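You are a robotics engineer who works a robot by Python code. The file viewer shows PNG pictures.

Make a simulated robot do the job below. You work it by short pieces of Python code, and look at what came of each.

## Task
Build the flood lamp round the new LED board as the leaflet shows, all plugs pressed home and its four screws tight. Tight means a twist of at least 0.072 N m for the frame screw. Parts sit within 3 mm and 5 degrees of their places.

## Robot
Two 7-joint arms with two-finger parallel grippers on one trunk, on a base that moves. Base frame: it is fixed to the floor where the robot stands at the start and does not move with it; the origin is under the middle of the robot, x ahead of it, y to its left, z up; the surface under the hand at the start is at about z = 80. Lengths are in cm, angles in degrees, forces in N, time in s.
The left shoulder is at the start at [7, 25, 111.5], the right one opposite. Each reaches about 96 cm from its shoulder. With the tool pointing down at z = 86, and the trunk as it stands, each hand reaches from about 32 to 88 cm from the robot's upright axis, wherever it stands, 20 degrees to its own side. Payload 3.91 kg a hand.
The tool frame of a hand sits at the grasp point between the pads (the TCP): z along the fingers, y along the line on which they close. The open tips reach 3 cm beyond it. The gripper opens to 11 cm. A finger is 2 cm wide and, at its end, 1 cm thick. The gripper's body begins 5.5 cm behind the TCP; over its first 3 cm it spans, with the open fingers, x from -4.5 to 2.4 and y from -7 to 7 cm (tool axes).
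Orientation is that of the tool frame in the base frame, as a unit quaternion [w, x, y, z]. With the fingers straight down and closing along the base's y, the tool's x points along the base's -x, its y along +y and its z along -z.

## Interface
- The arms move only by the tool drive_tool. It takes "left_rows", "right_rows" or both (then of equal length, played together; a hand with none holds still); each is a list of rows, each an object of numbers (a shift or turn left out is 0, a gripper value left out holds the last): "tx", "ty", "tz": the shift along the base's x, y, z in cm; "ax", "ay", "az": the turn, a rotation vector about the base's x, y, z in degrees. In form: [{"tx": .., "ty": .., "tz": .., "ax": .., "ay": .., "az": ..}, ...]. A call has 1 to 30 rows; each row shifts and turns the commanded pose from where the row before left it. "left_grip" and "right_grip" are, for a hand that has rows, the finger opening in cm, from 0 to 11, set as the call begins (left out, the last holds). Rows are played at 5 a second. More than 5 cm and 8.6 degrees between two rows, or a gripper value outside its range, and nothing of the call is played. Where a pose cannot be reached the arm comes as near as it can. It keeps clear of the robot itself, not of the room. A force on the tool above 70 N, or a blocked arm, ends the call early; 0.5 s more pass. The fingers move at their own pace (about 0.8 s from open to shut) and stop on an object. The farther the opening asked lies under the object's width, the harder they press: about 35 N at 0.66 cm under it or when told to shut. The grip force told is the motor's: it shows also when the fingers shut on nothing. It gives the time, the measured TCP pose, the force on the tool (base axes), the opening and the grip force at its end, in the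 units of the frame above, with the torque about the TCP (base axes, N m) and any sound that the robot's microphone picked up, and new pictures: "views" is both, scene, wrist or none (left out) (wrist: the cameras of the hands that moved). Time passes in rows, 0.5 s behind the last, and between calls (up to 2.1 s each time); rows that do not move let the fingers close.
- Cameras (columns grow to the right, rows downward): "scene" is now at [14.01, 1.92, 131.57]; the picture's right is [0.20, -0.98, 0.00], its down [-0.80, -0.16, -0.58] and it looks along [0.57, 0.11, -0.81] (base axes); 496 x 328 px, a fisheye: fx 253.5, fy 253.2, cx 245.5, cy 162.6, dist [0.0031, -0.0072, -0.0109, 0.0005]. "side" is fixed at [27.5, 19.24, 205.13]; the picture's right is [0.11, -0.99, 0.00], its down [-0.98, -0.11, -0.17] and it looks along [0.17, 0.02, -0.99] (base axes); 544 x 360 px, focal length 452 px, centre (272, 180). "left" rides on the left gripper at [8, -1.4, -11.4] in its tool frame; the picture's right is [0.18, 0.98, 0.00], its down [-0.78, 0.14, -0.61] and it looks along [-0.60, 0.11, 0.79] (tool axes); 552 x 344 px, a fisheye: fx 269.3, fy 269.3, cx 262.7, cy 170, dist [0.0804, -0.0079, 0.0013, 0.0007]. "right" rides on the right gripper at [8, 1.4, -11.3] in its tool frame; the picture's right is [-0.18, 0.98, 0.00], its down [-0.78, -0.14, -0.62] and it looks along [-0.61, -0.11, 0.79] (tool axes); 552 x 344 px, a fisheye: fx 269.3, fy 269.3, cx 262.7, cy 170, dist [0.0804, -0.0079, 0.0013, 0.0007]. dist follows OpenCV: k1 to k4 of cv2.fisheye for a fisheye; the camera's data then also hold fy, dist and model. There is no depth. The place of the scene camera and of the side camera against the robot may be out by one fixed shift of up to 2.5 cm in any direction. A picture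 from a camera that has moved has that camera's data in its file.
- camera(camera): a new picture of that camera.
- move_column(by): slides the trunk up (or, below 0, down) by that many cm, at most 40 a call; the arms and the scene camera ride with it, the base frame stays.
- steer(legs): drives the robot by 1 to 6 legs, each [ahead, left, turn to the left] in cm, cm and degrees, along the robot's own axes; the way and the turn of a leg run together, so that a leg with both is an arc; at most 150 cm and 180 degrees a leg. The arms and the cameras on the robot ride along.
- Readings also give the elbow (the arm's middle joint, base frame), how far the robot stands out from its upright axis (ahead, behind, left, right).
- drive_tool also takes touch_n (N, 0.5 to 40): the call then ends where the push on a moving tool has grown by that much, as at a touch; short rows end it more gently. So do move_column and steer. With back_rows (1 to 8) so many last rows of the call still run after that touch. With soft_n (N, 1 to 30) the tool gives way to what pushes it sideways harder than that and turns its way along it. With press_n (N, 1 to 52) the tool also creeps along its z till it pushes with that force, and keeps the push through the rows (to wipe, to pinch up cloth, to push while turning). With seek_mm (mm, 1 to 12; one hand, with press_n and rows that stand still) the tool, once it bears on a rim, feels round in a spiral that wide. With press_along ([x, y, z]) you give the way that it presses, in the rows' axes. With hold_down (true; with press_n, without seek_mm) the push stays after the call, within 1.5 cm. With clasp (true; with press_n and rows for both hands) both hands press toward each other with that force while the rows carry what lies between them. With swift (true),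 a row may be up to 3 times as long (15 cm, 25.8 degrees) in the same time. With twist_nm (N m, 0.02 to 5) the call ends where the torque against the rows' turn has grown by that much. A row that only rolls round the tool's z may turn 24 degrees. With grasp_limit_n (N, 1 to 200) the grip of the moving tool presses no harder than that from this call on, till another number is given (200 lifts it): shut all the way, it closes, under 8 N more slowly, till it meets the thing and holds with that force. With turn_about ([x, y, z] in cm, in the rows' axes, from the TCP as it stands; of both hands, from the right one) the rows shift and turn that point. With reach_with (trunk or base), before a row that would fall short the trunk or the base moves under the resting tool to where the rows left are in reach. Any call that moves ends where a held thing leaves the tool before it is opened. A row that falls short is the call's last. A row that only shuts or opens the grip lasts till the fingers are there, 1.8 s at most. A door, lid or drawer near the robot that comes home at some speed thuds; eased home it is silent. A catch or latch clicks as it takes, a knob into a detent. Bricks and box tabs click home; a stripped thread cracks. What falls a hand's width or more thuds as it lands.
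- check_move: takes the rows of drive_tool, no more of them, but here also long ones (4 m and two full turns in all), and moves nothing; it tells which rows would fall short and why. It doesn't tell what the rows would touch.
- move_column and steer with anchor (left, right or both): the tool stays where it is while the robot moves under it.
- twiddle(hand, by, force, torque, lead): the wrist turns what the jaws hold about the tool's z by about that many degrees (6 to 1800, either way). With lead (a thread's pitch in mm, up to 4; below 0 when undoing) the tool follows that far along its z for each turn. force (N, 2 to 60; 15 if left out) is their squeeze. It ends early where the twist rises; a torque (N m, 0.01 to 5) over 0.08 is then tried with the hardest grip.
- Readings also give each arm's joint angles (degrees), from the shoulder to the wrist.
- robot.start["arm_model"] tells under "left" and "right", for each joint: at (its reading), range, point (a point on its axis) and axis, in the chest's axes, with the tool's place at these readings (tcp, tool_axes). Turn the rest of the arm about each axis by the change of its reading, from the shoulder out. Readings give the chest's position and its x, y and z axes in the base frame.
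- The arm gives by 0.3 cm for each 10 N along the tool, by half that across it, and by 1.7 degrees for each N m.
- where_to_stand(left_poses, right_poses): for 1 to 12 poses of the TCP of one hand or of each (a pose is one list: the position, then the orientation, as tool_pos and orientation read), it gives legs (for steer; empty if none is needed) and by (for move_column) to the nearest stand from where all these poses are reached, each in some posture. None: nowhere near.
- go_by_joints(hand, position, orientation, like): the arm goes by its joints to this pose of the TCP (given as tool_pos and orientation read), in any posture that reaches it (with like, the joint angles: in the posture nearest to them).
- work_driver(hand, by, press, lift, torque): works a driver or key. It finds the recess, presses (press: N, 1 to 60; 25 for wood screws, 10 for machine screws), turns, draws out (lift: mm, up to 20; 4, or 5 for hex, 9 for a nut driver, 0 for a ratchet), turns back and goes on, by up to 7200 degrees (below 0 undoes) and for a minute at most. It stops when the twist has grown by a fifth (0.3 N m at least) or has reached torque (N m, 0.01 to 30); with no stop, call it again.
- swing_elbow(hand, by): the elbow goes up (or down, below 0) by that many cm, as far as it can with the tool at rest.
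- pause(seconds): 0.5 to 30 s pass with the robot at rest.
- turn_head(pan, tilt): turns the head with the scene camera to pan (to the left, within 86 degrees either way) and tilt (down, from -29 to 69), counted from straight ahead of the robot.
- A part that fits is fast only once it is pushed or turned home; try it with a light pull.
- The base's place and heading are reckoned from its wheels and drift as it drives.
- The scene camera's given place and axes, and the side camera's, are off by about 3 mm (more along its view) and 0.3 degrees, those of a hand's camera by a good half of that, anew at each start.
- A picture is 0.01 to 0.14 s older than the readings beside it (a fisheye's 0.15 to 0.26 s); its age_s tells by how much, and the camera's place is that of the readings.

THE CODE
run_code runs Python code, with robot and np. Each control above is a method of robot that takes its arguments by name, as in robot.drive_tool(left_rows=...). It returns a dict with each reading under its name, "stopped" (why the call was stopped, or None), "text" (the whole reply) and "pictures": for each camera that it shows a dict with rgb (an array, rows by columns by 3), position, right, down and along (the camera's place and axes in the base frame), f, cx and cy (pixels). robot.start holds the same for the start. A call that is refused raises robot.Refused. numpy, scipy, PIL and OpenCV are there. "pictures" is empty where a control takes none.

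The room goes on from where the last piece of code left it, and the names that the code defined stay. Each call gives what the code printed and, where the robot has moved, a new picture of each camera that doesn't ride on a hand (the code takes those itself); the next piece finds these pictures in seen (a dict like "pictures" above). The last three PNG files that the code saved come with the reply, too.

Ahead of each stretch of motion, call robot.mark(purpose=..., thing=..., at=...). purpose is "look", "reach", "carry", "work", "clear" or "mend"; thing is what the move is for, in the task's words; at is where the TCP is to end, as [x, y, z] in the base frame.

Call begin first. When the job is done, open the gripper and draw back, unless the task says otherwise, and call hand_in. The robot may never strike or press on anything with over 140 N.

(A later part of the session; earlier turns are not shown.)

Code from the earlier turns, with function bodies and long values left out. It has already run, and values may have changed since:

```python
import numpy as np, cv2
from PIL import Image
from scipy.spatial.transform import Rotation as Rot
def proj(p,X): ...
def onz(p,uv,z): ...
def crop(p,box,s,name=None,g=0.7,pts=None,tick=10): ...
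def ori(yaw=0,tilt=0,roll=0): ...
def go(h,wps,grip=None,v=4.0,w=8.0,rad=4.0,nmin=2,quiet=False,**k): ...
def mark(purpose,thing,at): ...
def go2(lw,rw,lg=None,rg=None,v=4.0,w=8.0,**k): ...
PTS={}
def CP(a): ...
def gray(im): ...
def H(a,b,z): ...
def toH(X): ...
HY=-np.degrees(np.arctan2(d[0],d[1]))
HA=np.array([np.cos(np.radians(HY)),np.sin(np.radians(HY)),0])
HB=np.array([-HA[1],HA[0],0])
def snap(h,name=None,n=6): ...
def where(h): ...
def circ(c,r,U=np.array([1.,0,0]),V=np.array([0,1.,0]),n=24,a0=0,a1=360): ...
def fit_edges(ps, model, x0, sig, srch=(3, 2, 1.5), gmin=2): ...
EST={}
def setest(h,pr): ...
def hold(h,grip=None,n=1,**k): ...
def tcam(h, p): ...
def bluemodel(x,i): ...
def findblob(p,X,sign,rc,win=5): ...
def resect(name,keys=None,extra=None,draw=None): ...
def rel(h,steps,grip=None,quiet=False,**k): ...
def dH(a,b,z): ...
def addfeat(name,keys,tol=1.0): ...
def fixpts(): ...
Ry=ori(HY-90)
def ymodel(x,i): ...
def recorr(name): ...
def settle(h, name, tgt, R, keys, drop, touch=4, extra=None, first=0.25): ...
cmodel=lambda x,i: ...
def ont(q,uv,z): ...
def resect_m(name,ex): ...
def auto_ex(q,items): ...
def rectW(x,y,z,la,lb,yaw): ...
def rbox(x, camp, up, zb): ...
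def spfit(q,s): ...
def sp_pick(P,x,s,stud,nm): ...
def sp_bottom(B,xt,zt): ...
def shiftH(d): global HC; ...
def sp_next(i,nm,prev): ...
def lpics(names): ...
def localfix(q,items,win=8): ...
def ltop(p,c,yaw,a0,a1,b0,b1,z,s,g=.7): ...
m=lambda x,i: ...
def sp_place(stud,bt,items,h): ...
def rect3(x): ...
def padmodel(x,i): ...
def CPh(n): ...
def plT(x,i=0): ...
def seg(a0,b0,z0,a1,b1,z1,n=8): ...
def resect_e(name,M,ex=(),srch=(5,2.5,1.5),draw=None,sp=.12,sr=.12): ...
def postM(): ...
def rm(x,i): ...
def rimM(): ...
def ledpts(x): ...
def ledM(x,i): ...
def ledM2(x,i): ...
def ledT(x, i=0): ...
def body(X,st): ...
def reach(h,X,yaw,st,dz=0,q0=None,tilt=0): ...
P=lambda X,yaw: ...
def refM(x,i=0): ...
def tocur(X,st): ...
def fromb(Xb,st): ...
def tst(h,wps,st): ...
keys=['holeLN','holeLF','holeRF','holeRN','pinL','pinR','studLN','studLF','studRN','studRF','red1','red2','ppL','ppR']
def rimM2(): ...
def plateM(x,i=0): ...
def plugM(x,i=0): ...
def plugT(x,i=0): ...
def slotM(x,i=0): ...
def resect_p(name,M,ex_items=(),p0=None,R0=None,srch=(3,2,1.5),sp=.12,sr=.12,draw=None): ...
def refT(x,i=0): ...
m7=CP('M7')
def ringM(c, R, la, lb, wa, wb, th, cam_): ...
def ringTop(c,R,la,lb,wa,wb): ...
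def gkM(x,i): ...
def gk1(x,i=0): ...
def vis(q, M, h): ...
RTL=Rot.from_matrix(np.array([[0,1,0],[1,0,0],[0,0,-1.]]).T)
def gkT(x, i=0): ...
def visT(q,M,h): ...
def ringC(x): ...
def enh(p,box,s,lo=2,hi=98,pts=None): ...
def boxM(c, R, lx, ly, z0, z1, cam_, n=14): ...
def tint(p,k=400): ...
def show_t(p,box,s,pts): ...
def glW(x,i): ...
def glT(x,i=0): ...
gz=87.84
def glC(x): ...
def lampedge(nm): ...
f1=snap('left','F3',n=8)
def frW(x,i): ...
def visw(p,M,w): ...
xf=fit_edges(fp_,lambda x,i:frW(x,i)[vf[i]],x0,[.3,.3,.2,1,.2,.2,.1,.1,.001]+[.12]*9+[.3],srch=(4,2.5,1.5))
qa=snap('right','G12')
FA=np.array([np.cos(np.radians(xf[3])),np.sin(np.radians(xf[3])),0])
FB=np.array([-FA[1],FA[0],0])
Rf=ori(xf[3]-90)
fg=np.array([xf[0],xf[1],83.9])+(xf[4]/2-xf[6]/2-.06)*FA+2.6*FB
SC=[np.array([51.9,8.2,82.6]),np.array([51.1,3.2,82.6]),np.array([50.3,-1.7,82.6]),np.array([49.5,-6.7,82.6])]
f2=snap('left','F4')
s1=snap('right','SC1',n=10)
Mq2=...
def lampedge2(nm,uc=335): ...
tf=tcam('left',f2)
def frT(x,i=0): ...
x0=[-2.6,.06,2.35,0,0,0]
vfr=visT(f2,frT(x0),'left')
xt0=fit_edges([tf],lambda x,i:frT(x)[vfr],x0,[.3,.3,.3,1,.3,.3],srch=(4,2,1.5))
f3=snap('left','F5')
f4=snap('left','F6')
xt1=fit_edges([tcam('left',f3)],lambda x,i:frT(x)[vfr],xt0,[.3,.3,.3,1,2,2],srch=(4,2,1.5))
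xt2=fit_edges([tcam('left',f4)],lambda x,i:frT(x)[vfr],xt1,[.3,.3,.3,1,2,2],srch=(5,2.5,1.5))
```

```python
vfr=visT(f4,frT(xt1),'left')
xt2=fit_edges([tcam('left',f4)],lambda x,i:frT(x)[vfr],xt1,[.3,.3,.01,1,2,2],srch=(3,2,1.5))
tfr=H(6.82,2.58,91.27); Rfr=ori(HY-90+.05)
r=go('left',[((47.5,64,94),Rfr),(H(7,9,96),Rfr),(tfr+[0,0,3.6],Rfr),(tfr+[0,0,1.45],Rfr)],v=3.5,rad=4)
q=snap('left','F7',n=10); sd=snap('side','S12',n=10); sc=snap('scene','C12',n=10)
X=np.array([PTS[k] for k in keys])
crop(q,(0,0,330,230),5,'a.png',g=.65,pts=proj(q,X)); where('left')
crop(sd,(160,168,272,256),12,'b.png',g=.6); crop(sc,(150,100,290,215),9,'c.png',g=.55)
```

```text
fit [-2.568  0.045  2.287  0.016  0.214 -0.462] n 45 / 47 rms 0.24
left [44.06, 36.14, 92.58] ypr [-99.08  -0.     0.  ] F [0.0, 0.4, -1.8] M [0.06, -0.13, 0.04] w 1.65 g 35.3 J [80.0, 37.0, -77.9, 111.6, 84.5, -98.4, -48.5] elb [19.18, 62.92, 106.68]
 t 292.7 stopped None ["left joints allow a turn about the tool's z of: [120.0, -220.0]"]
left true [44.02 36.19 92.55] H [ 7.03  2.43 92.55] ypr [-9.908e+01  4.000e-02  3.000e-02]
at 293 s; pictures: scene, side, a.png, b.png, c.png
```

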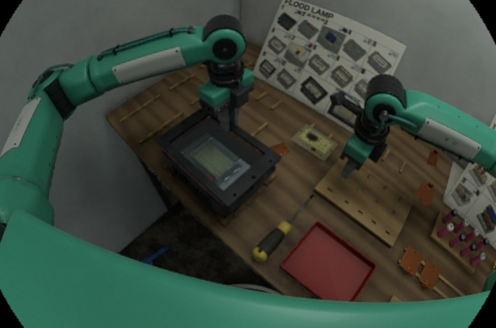

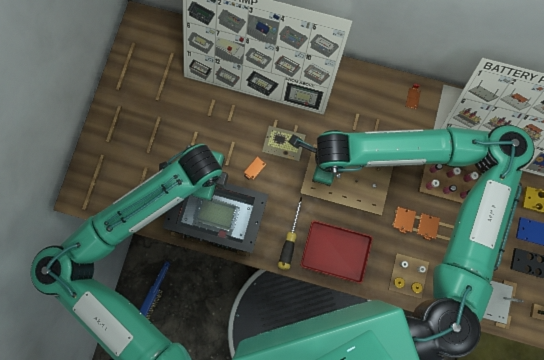

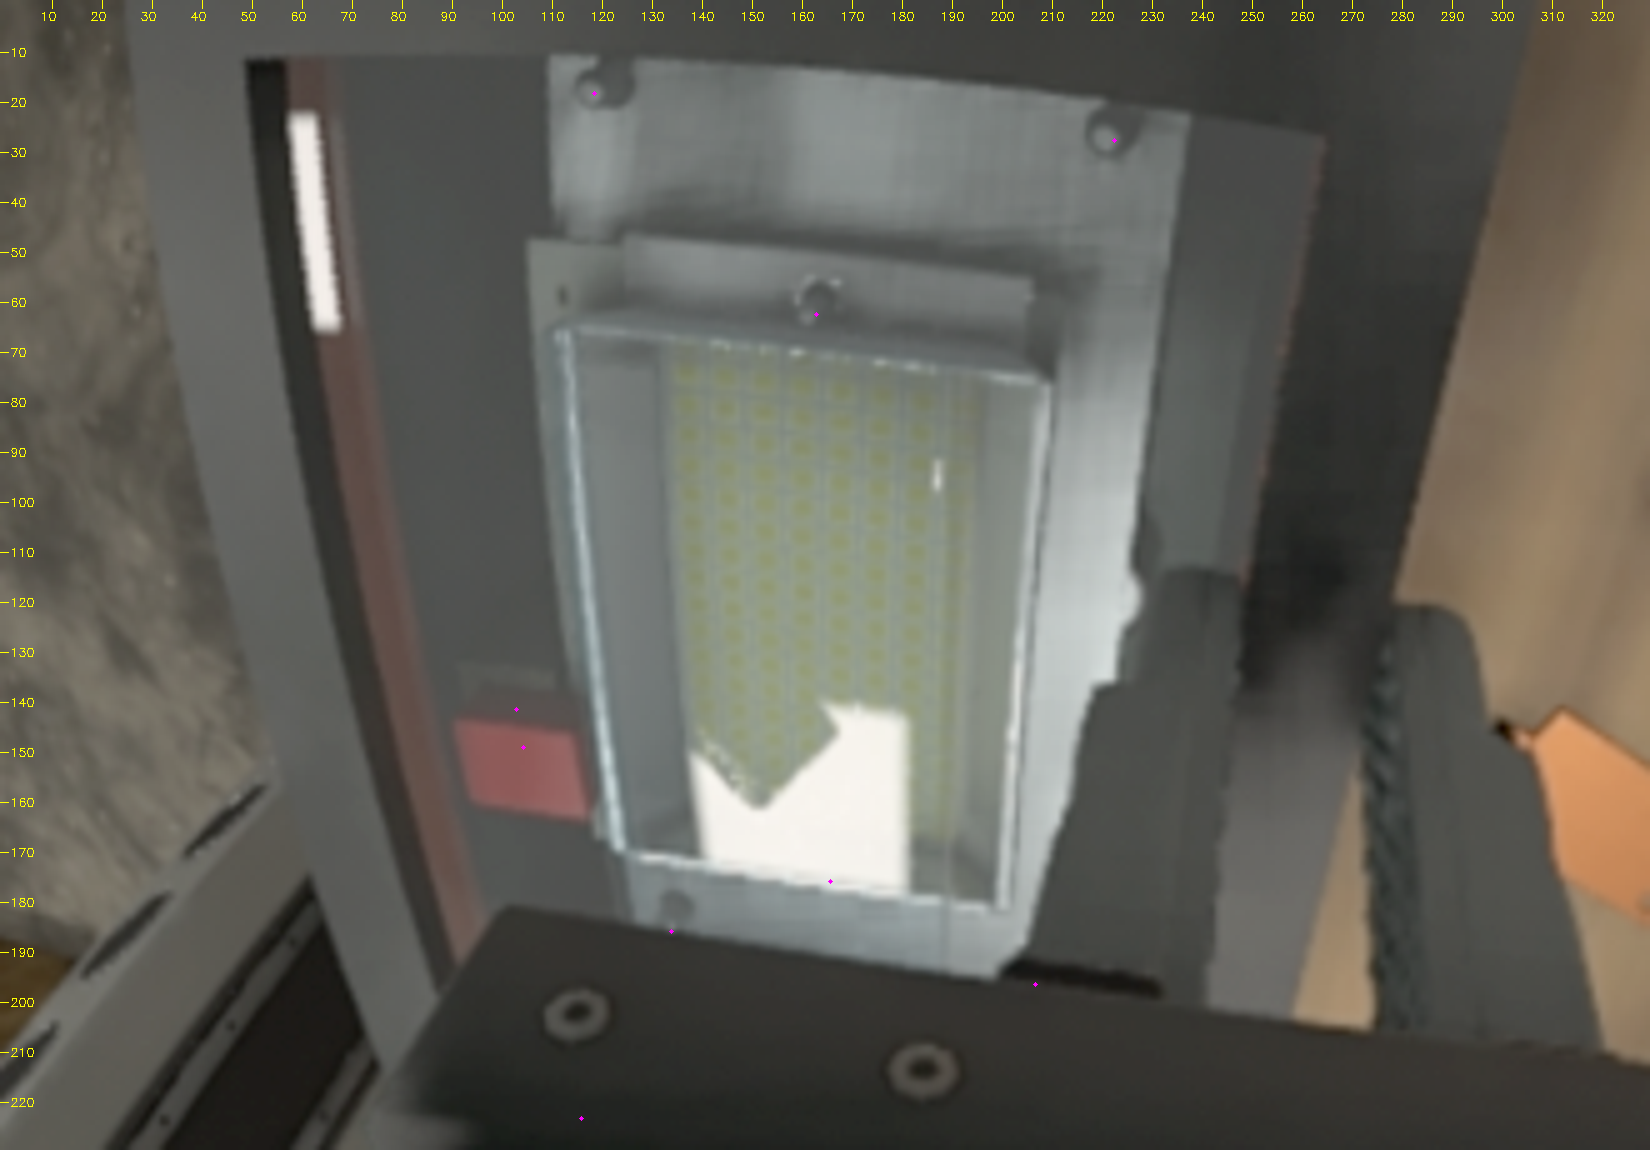

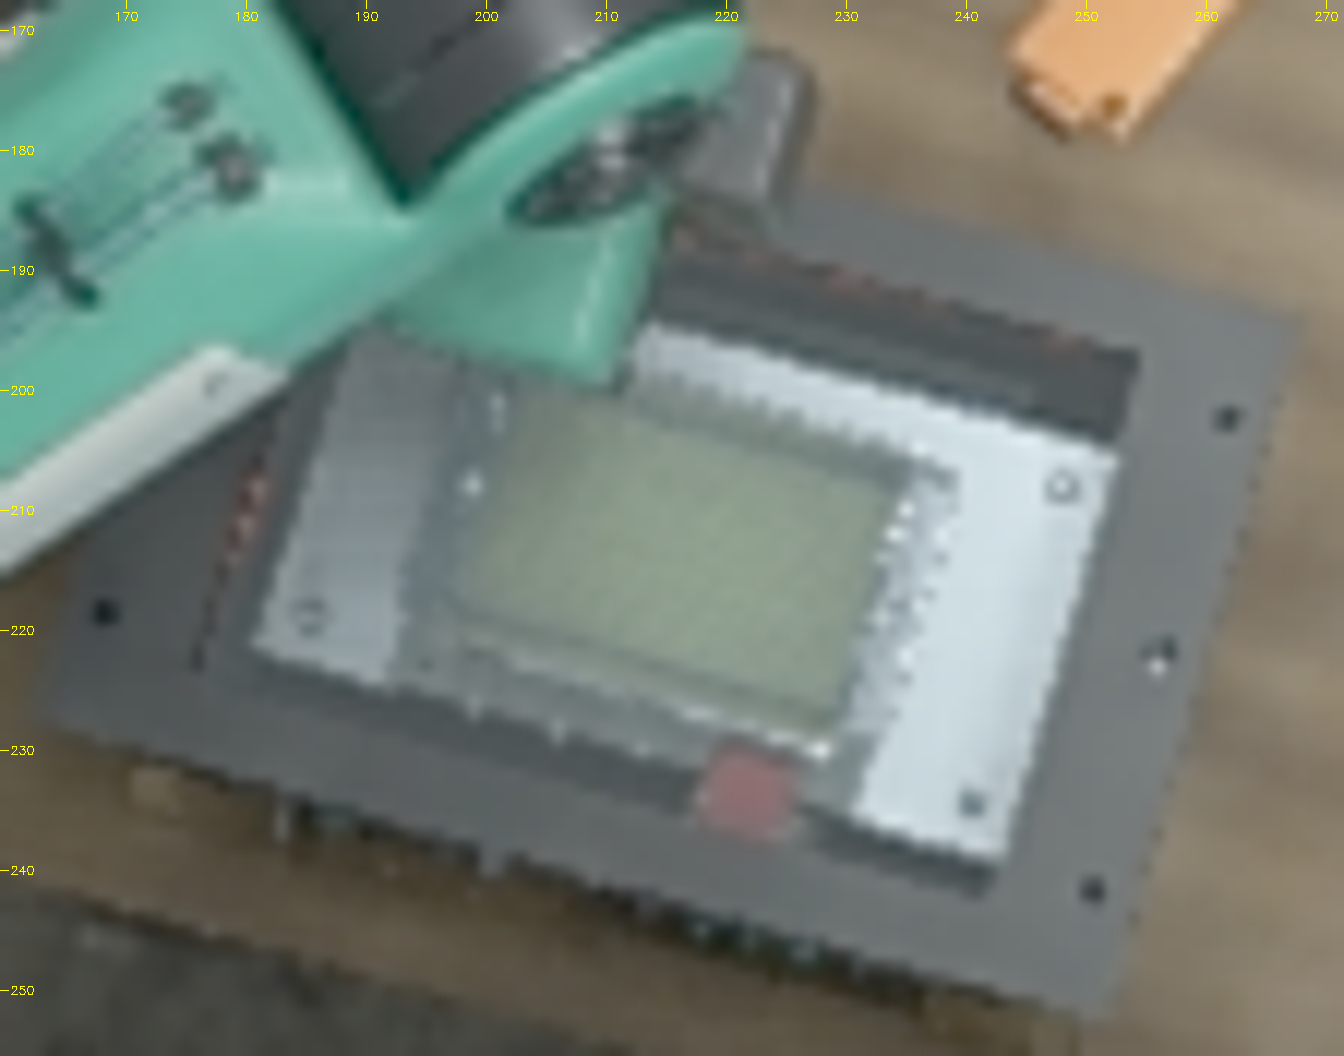

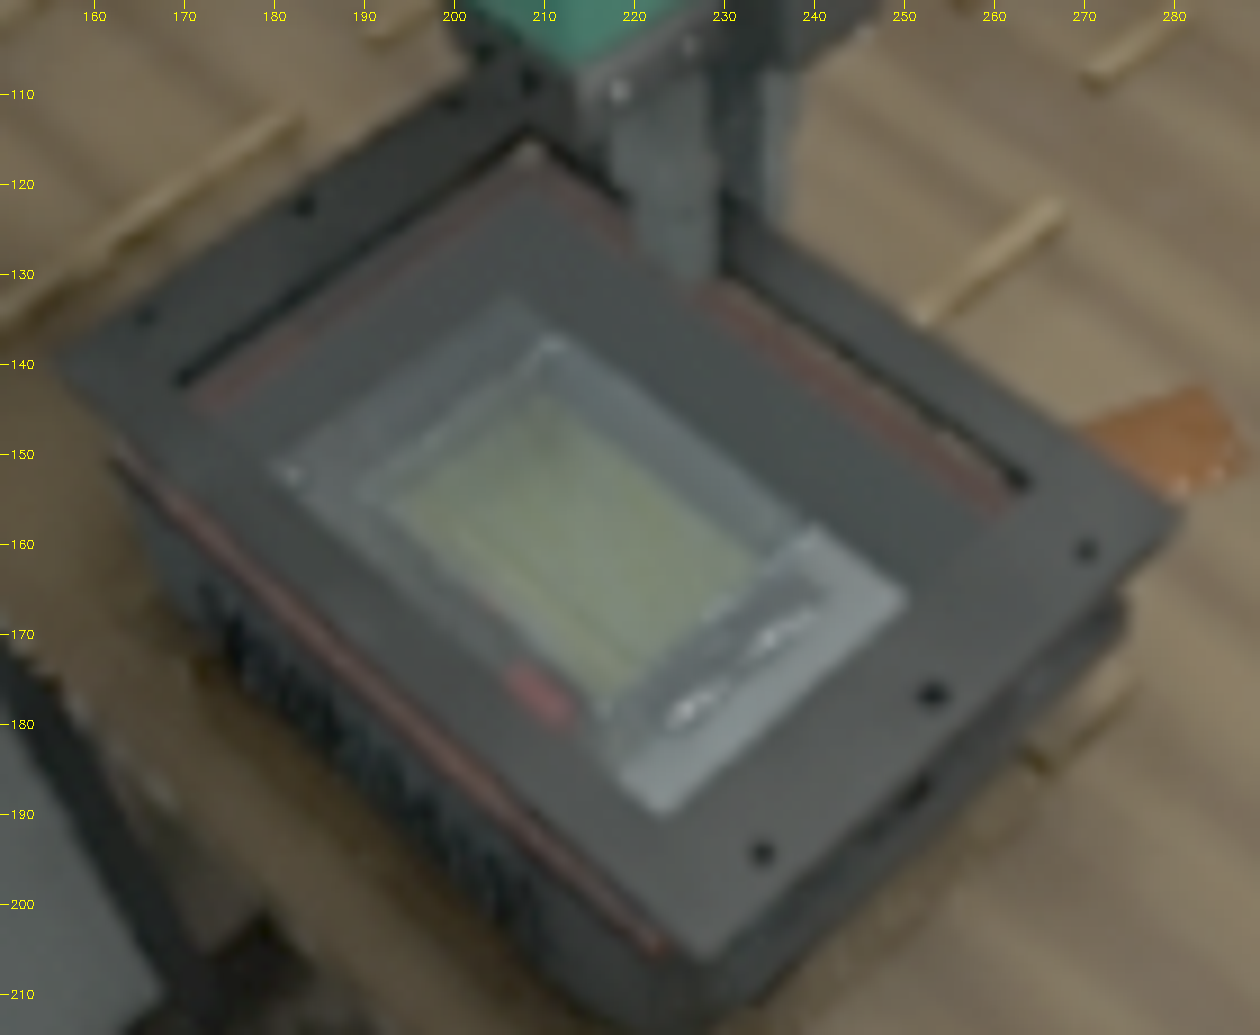

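```python
Mf=np.concatenate([seg(4.6,2,85.08,4.6,7.6,85.08,10),seg(-4.6,5.7,85.08,-4.6,7.6,85.08,6),circ(H(3.61,7.51,85.08),.38,n=8,a0=-70,a1=70),circ(H(-3.59,7.51,85.08),.38,n=6,a0=-80,a1=50),circ(H(-3.59,-7.61,85.08),.38,n=8,a0=-30,a1=180),seg(-4.4,5.38,86.02,-3.3,5.38,86.02,5),seg(-4.6,0,86.02,-4.6,5.2,86.02,8),seg(-6.35,-3,87.45,-6.35,6,87.45,10)])
q=resect_p('F7',Mf,[],sp=.2,srch=(3,2,1.5),draw='a.png')
tp_,R_=q['tool']
xt3=fit_edges([tcam('left',q)],lambda x,i:frT(x)[vfr],xt2,[.3,.3,.01,1,2,2],srch=(3,2,1.5))
def frH(x):
    R=Rot.from_euler('ZXY',x[3:6],degrees=True)*RTL; c=np.array(x[:3])+R.apply([-(xf[4]-xf[6])/2,0,0])
    return np.array([c+R.apply([a,b,0]) for a,b in((0,10.86),(0,-10.86),(-5.2,10.88),(5.2,10.88),(-5.2,-10.88),(5.2,-10.88))])
Hh_=R_.apply(frH(xt3))+tp_; print(toH(Hh_).round(2))
ref=CP('S7'); ref2=CP('S9')
SREF={}
for k in('holeLN','holeRN','holeRF','holeLF'):
    us=[findblob(p,PTS[k],-1,.25,win=3) for p in (CP('S6'),CP('S8'),CP('S9'))]; us=[u for u in us if u is not None]; SREF[k]=np.median(us,0); print(k,np.round(us,2).tolist())
def side_off(sd,z):
    out={}
    for k,i in(('holeLN',2),('holeRN',4),('holeRF',5),('holeLF',3)):
        u=findblob(sd,np.r_[PTS[k][:2],z],-1,.22,win=3)
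        if u is not None: out[k]=((onz(sd,u,z)-onz(sd,SREF[k],88.13))@np.array([HA,HB]).T).round(2)
    return out
print(side_off(sd,Hh_[:,2].mean()))
```

```text
resect F7 59 / 61 rms 0.46 [ 0.07 -0.14  0.    0.11 -0.02  0.06] []
left true [44.05 36.11 92.51] H [ 7.08  2.37 92.51] ypr [-9.902e+01 -3.000e-02  6.000e-02]
fit [-2.564  0.038  2.288 -0.003  0.106 -0.284] n 47 / 47 rms 0.23
[[  0.25  10.66  90.18]
 [  0.27 -11.06  90.28]
 [ -4.95  10.67  90.18]
 [  5.45  10.68  90.18]
 [ -4.93 -11.09  90.28]
 [  5.47 -11.08  90.27]]
holeLN [[169.37, 220.46], [169.39, 220.47]]
holeRN [[250.4, 243.29], [250.53, 243.34], [250.31, 243.29]]
holeRF [[261.74, 203.93], [261.68, 203.97], [261.45, 203.79]]
holeLF [[181.38, 182.18], [181.33, 182.16], [181.38, 182.14]]
{'holeLN': array([ 0.33, -0.06]), 'holeRN': array([ 0.33, -0.08]), 'holeRF': array([ 0.18, -0.06]), 'holeLF': array([-0.58, -0.04])}
at 293 s; pictures: a.png
```

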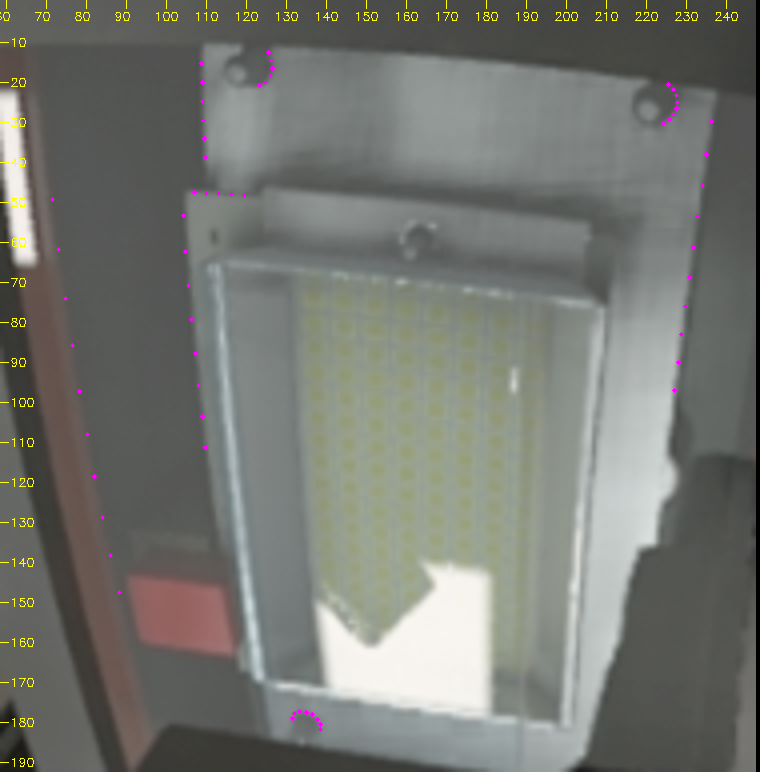

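```python
d=dH(-.24,.10,-.15)
r=rel('left',[tuple(d)])
q=snap('left','F8',n=10); sd=snap('side',n=16)
q=resect_p('F8',Mf,[],p0=tp_+d,sp=.2,srch=(3,2,1.5)); tp_,R_=q['tool']
Hh_=R_.apply(frH(xt3))+tp_; print(toH(Hh_)[:2].round(2)); print(side_off(sd,Hh_[:,2].mean()))
crop(sd,(240,195,272,252),20,'a.png',g=.7)
```

```text
left [43.91, 36.31, 92.32] ypr [-98.92  -0.     0.  ] F [0.6, -0.6, -1.9] M [0.04, -0.13, 0.0] w 1.65 g 35.3 J [79.8, 37.4, -77.9, 112.0, 84.4, -98.3, -48.5] elb [18.61, 63.09, 106.3]
 t 293.2 stopped None ["left joints allow a turn about the tool's z of: [120.0, -220.0]"]
resect F8 60 / 61 rms 0.33 [ 0.24 -0.11  0.09  0.1  -0.    0.  ] []
left true [44.   36.26 92.45] H [ 7.01  2.5  92.45] ypr [-9.892e+01 -3.000e-02  1.300e-01]
[[  0.16  10.78  90.11]
 [  0.22 -10.94  90.2 ]]
{'holeLN': array([0.15, 0.02]), 'holeRN': array([0.11, 0.08]), 'holeRF': array([-0.02,  0.11])}
at 293 s; pictures: scene, side, a.png
```

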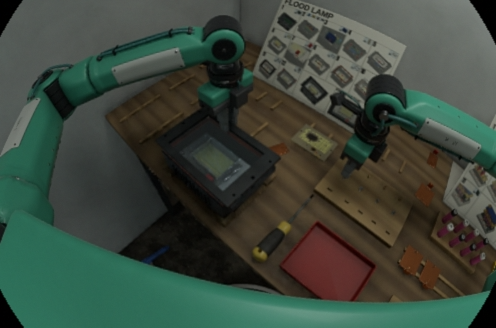

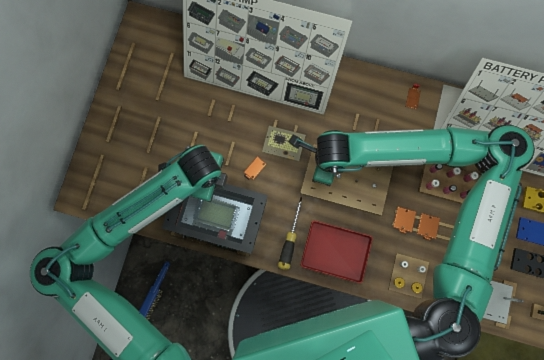

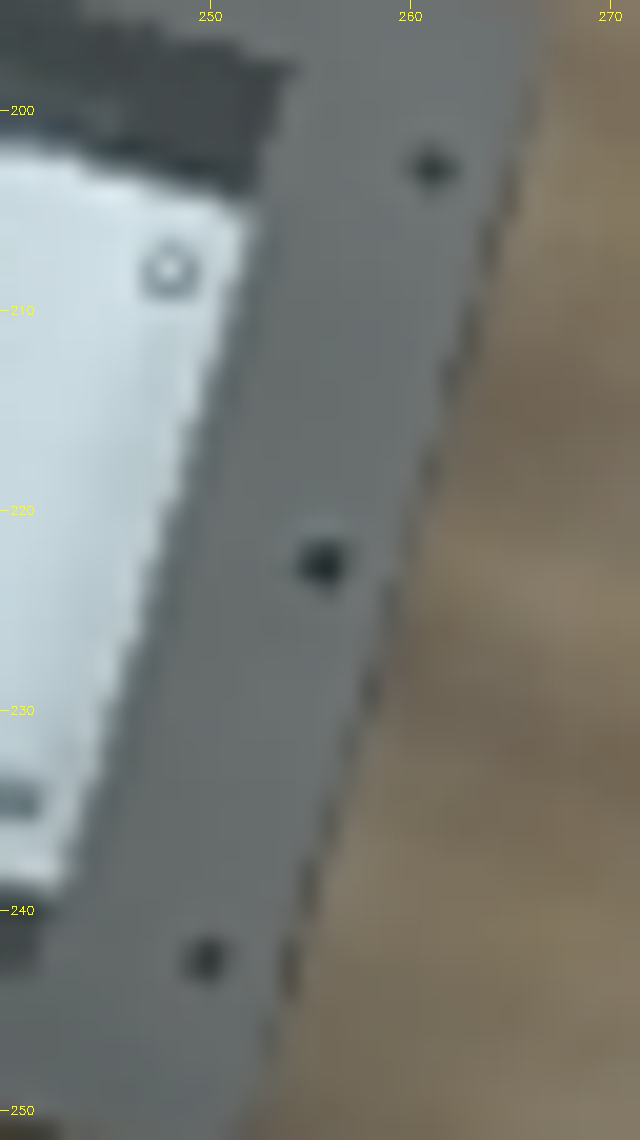

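```python
r=rel('left',[tuple(dH(-.11,0,-.15))]+[(0,0,-.2)]*7,touch_n=5)
q=snap('left','F9',n=10); sd=snap('side',n=16)
q=resect_p('F9',Mf,[],sp=.25,srch=(4,2,1.5)); tp_,R_=q['tool']
xt4=fit_edges([tcam('left',q)],lambda x,i:frT(x)[vfr],xt3,[.3,.3,.01,1,2,2],srch=(3,2,1.5))
Hh_=R_.apply(frH(xt4))+tp_; print(toH(Hh_).round(2)); print(side_off(sd,Hh_[:,2].mean()))
sc=snap('scene',n=12); crop(sd,(160,168,272,256),12,'a.png',g=.6); crop(sc,(150,100,290,215),9,'b.png',g=.55)
```

```text
left [43.79, 36.41, 91.7] ypr [-99.08   0.15   0.17] F [1.4, -2.0, -2.0] M [0.0, -0.25, -0.03] w 1.65 g 35.2 J [79.1, 37.7, -78.1, 112.3, 83.6, -97.7, -48.7] elb [18.41, 63.65, 106.21]
 t 294.8 stopped stopped in row 5 (left hand): the force on the tool changed by as much as was asked; the commanded pose now lies on the row's line, as far along as the tool got ["left joints allow a turn about the tool's z of: [120.0, -220.0]", "stopped in row 5 (left hand): the force on the tool changed by as much as was asked; the commanded pose now lies on the row's line, as far along as the tool got"]
resect F9 57 / 61 rms 0.38 [-0.07 -0.1   0.04  0.01  0.02 -0.  ] []
left true [43.73 36.39 91.65] H [ 6.72  2.59 91.65] ypr [-99.06   0.11   0.12]
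fit [-2.567  0.045  2.291 -0.015 -0.082 -0.192] n 45 / 47 rms 0.22
[[-1.000e-01  1.087e+01  8.929e+01]
 [-8.000e-02 -1.085e+01  8.940e+01]
 [-5.300e+00  1.089e+01  8.927e+01]
 [ 5.100e+00  1.089e+01  8.930e+01]
 [-5.280e+00 -1.087e+01  8.938e+01]
 [ 5.120e+00 -1.087e+01  8.942e+01]]
{'holeLN': array([-0.1 ,  0.17]), 'holeRN': array([-0.08,  0.04]), 'holeRF': array([-0.12,  0.16])}
at 295 s; pictures: scene, side, a.png, b.png
```

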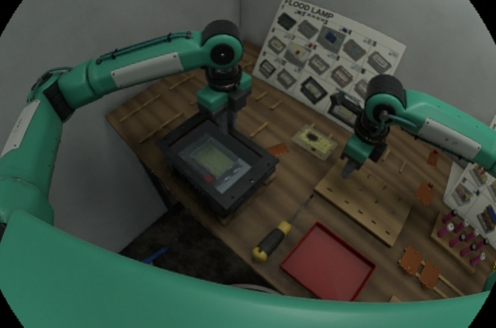

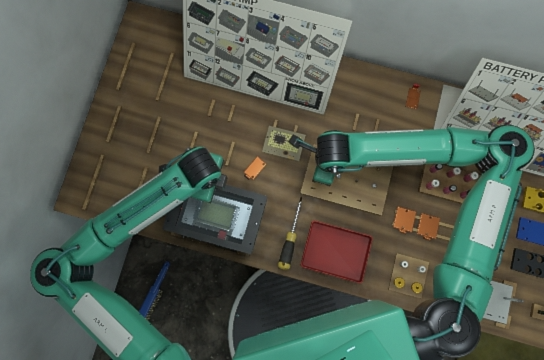

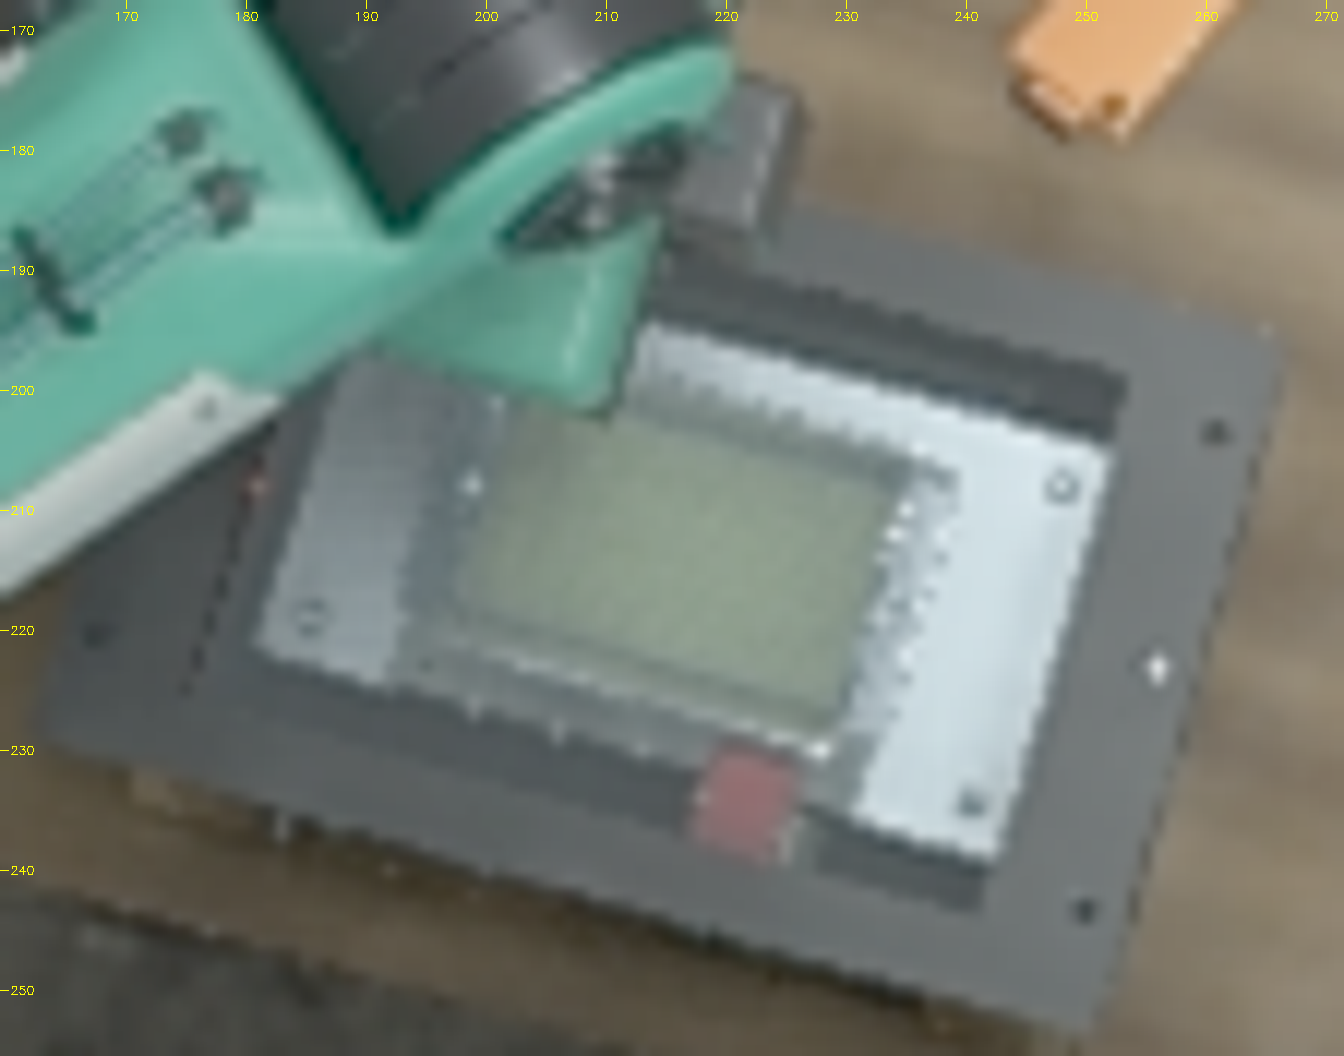

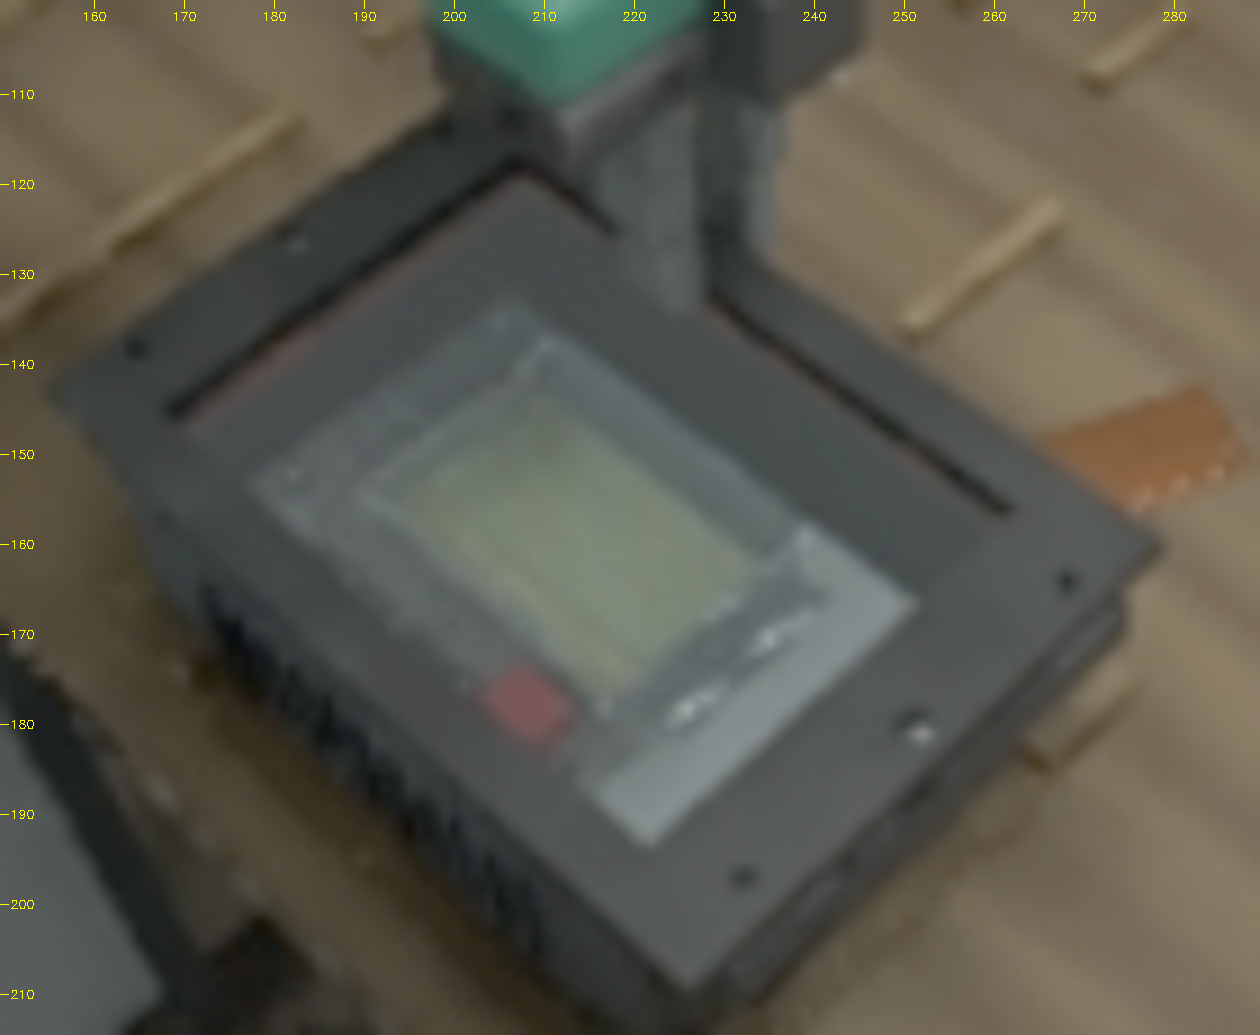

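```python
r=rel('left',[tuple(dH(.06,-.07,-.12))]+[(0,0,-.15)]*5,touch_n=7)
q=snap('left','F10',n=10); sd=snap('side',n=16)
Mf2=Mf[:-10]
q=resect_p('F10',Mf2,[],sp=.25,srch=(4,2,1.5)); tp_,R_=q['tool']
xt4=fit_edges([tcam('left',q)],lambda x,i:frT(x)[vfr],xt3,[.3,.3,.01,1,2,2],srch=(3,2,1.5))
Hh_=R_.apply(frH(xt4))+tp_; print(toH(Hh_).round(2)); print(side_off(sd,Hh_[:,2].mean()))
sc=snap('scene',n=12); crop(q,(0,0,330,230),5,'a.png',g=.65); crop(sc,(150,100,290,215),9,'b.png',g=.55)
```

```text
left [43.72, 36.32, 91.35] ypr [-9.901e+01  1.000e-02 -1.600e-01] F [0.0, 0.3, 0.4] M [0.06, -0.05, -0.01] w 1.65 g 35.2 J [78.7, 37.4, -78.4, 112.1, 83.2, -97.7, -48.6] elb [18.6, 63.07, 105.81]
 t 296.7 stopped stopped in row 6 (left hand): the force on the tool changed by as much as was asked; the commanded pose now lies on the row's line, as far along as the tool got ["left joints allow a turn about the tool's z of: [120.0, -220.0]", "stopped in row 6 (left hand): the force on the tool changed by as much as was asked; the commanded pose now lies on the row's line, as far along as the tool got"]
resect F10 43 / 51 rms 0.25 [-0.08 -0.12  0.16 -0.06  0.02 -0.07] []
left true [43.74 36.28 91.27] H [ 6.75  2.48 91.27] ypr [-9.901e+01 -3.000e-02 -4.000e-02]
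fit [-2.565e+00  4.000e-02  2.293e+00 -2.200e-02  1.000e-03 -1.760e-01] n 47 / 47 rms 0.34
[[-1.000e-01  1.077e+01  8.895e+01]
 [-6.000e-02 -1.095e+01  8.901e+01]
 [-5.300e+00  1.078e+01  8.895e+01]
 [ 5.100e+00  1.080e+01  8.895e+01]
 [-5.260e+00 -1.098e+01  8.901e+01]
 [ 5.140e+00 -1.096e+01  8.900e+01]]
{'holeLN': array([-0.  , -0.02]), 'holeRN': array([-0.08, -0.07]), 'holeRF': array([-0.12,  0.03])}
at 297 s; pictures: scene, side, a.png, b.png
```

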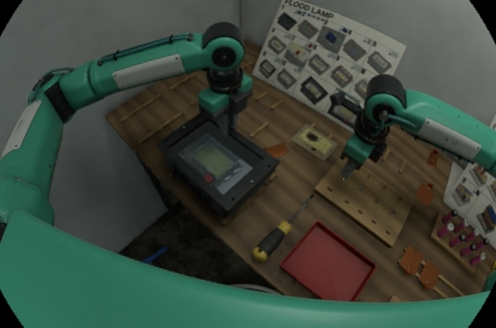

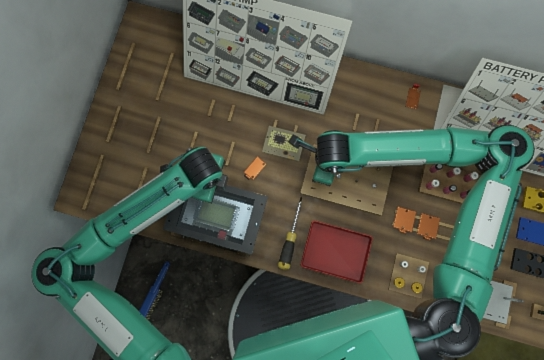

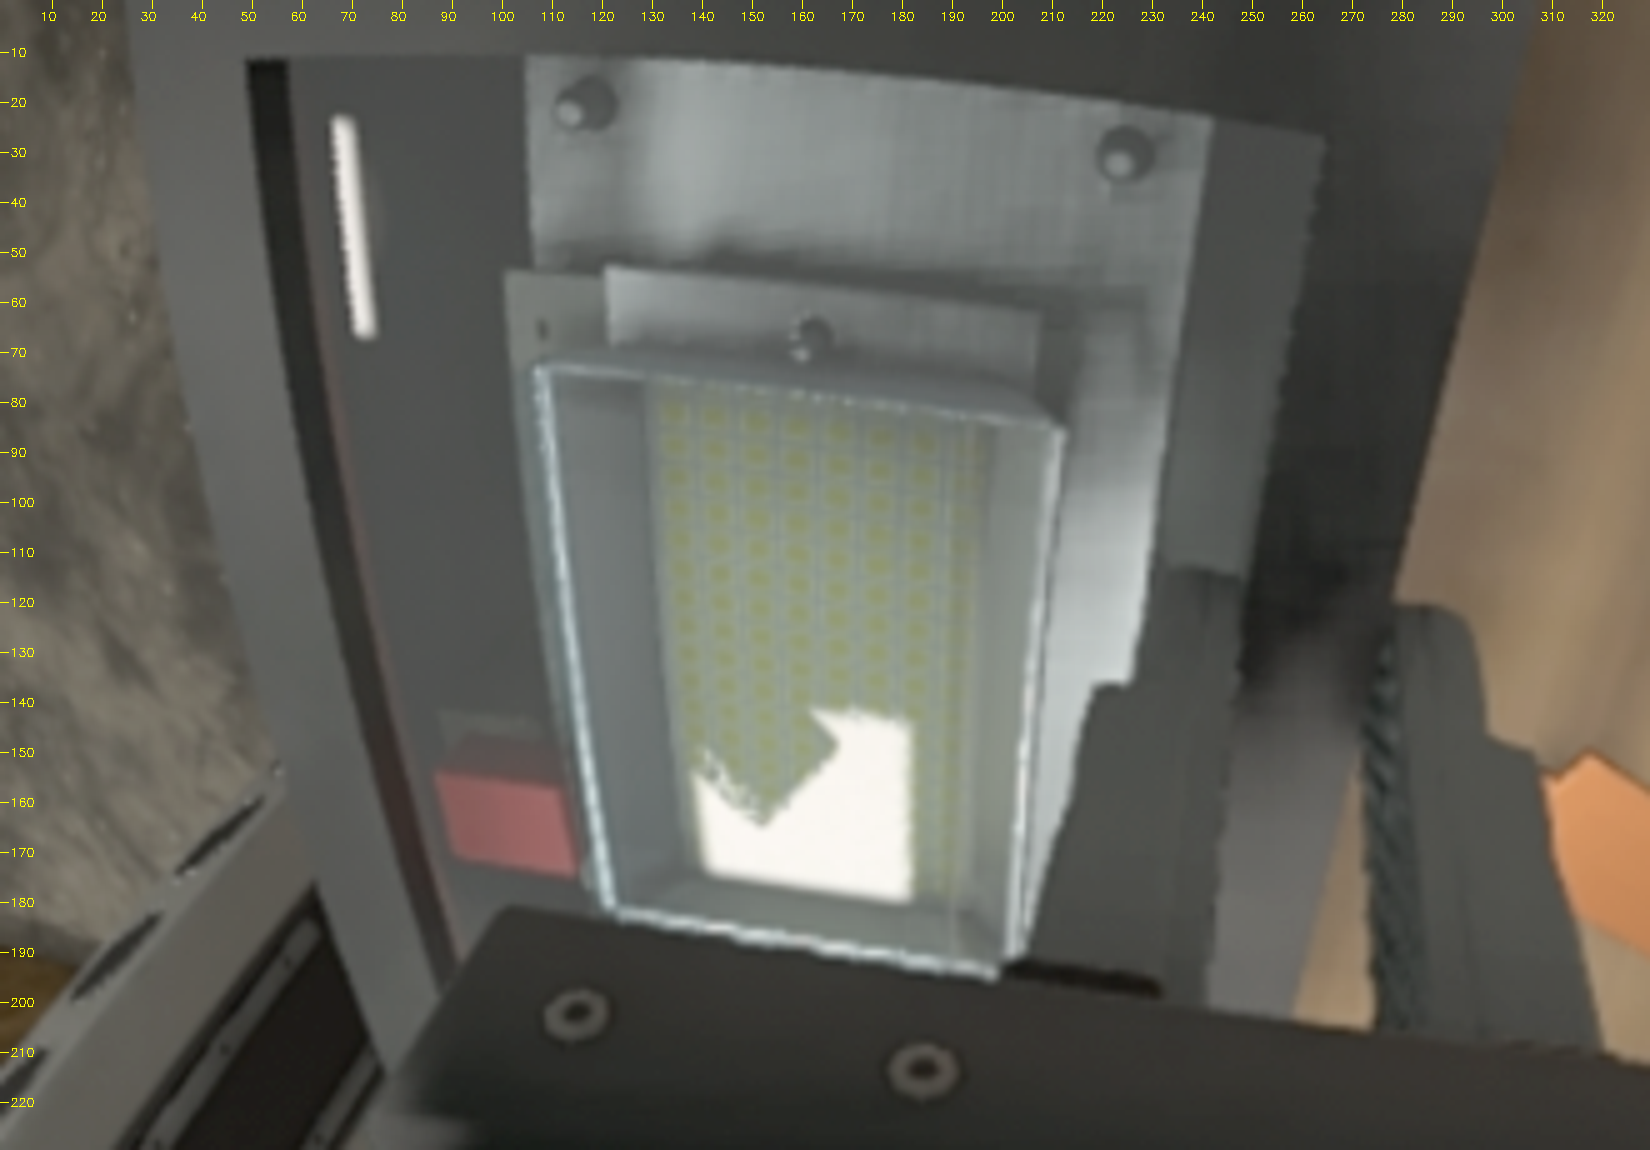

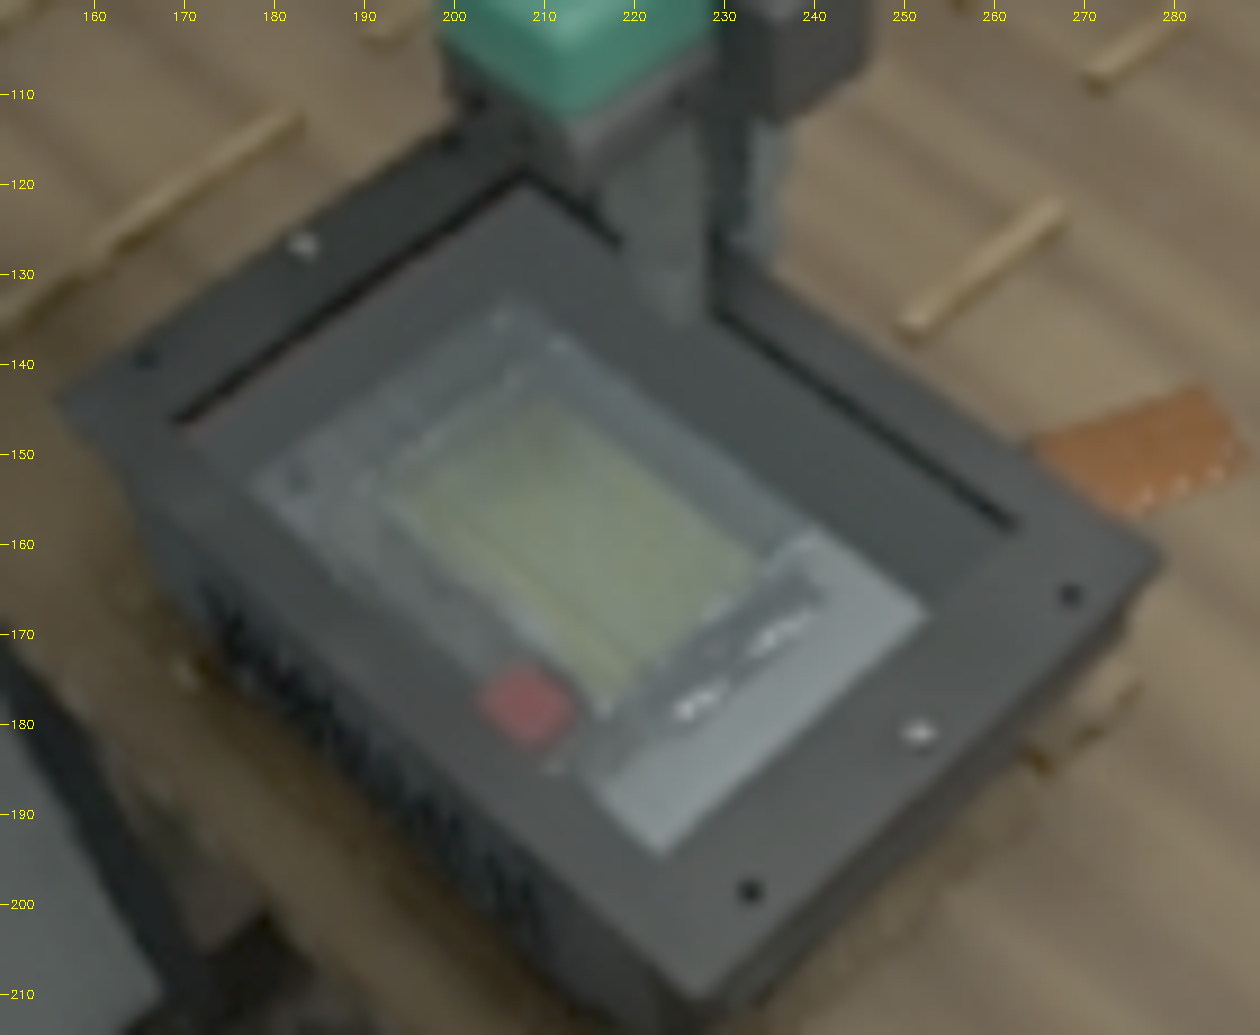

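```python
s1=snap('right','SC1',n=16)
a=crop(s1,(248,94,278,124),24,g=.9); b=crop(s1,(259,150,289,180),24,g=.9)
Image.fromarray(np.concatenate([a,b],1)).save('a.png')
ims=[]
for nm,X in(('RD2',SC[3]),('RD1',SC[3]),('E7',SC[0]),('K1',SC[0]),('D1',SC[0]),('D2',SC[0]),('Y1',SC[1]),('RP1',SC[2])):
    p=CP(nm); u=proj(p,X-[0,0,.4]).astype(int); ims.append(crop(p,(u[0]-13,u[1]-13,u[0]+14,u[1]+14),15,g=.8))
Image.fromarray(np.concatenate([np.concatenate(ims[:4],1),np.concatenate(ims[4:],1)],0)).save('b.png')
im=crop(m7,(355,85,395,125),20,g=.9); Image.fromarray(np.rot90(im,1)).save('c.png')
print(s1['tool'][0],onz(s1,[262.4,110.6],82.66),onz(s1,[274,168],82.66))
```

```text
[51.90961709  8.13945685 87.76127157] [51.93339192  8.2491811  82.66      ] [51.18101423  3.33776926 82.66      ]
at 297 s; pictures: a.png, b.png, c.png
```

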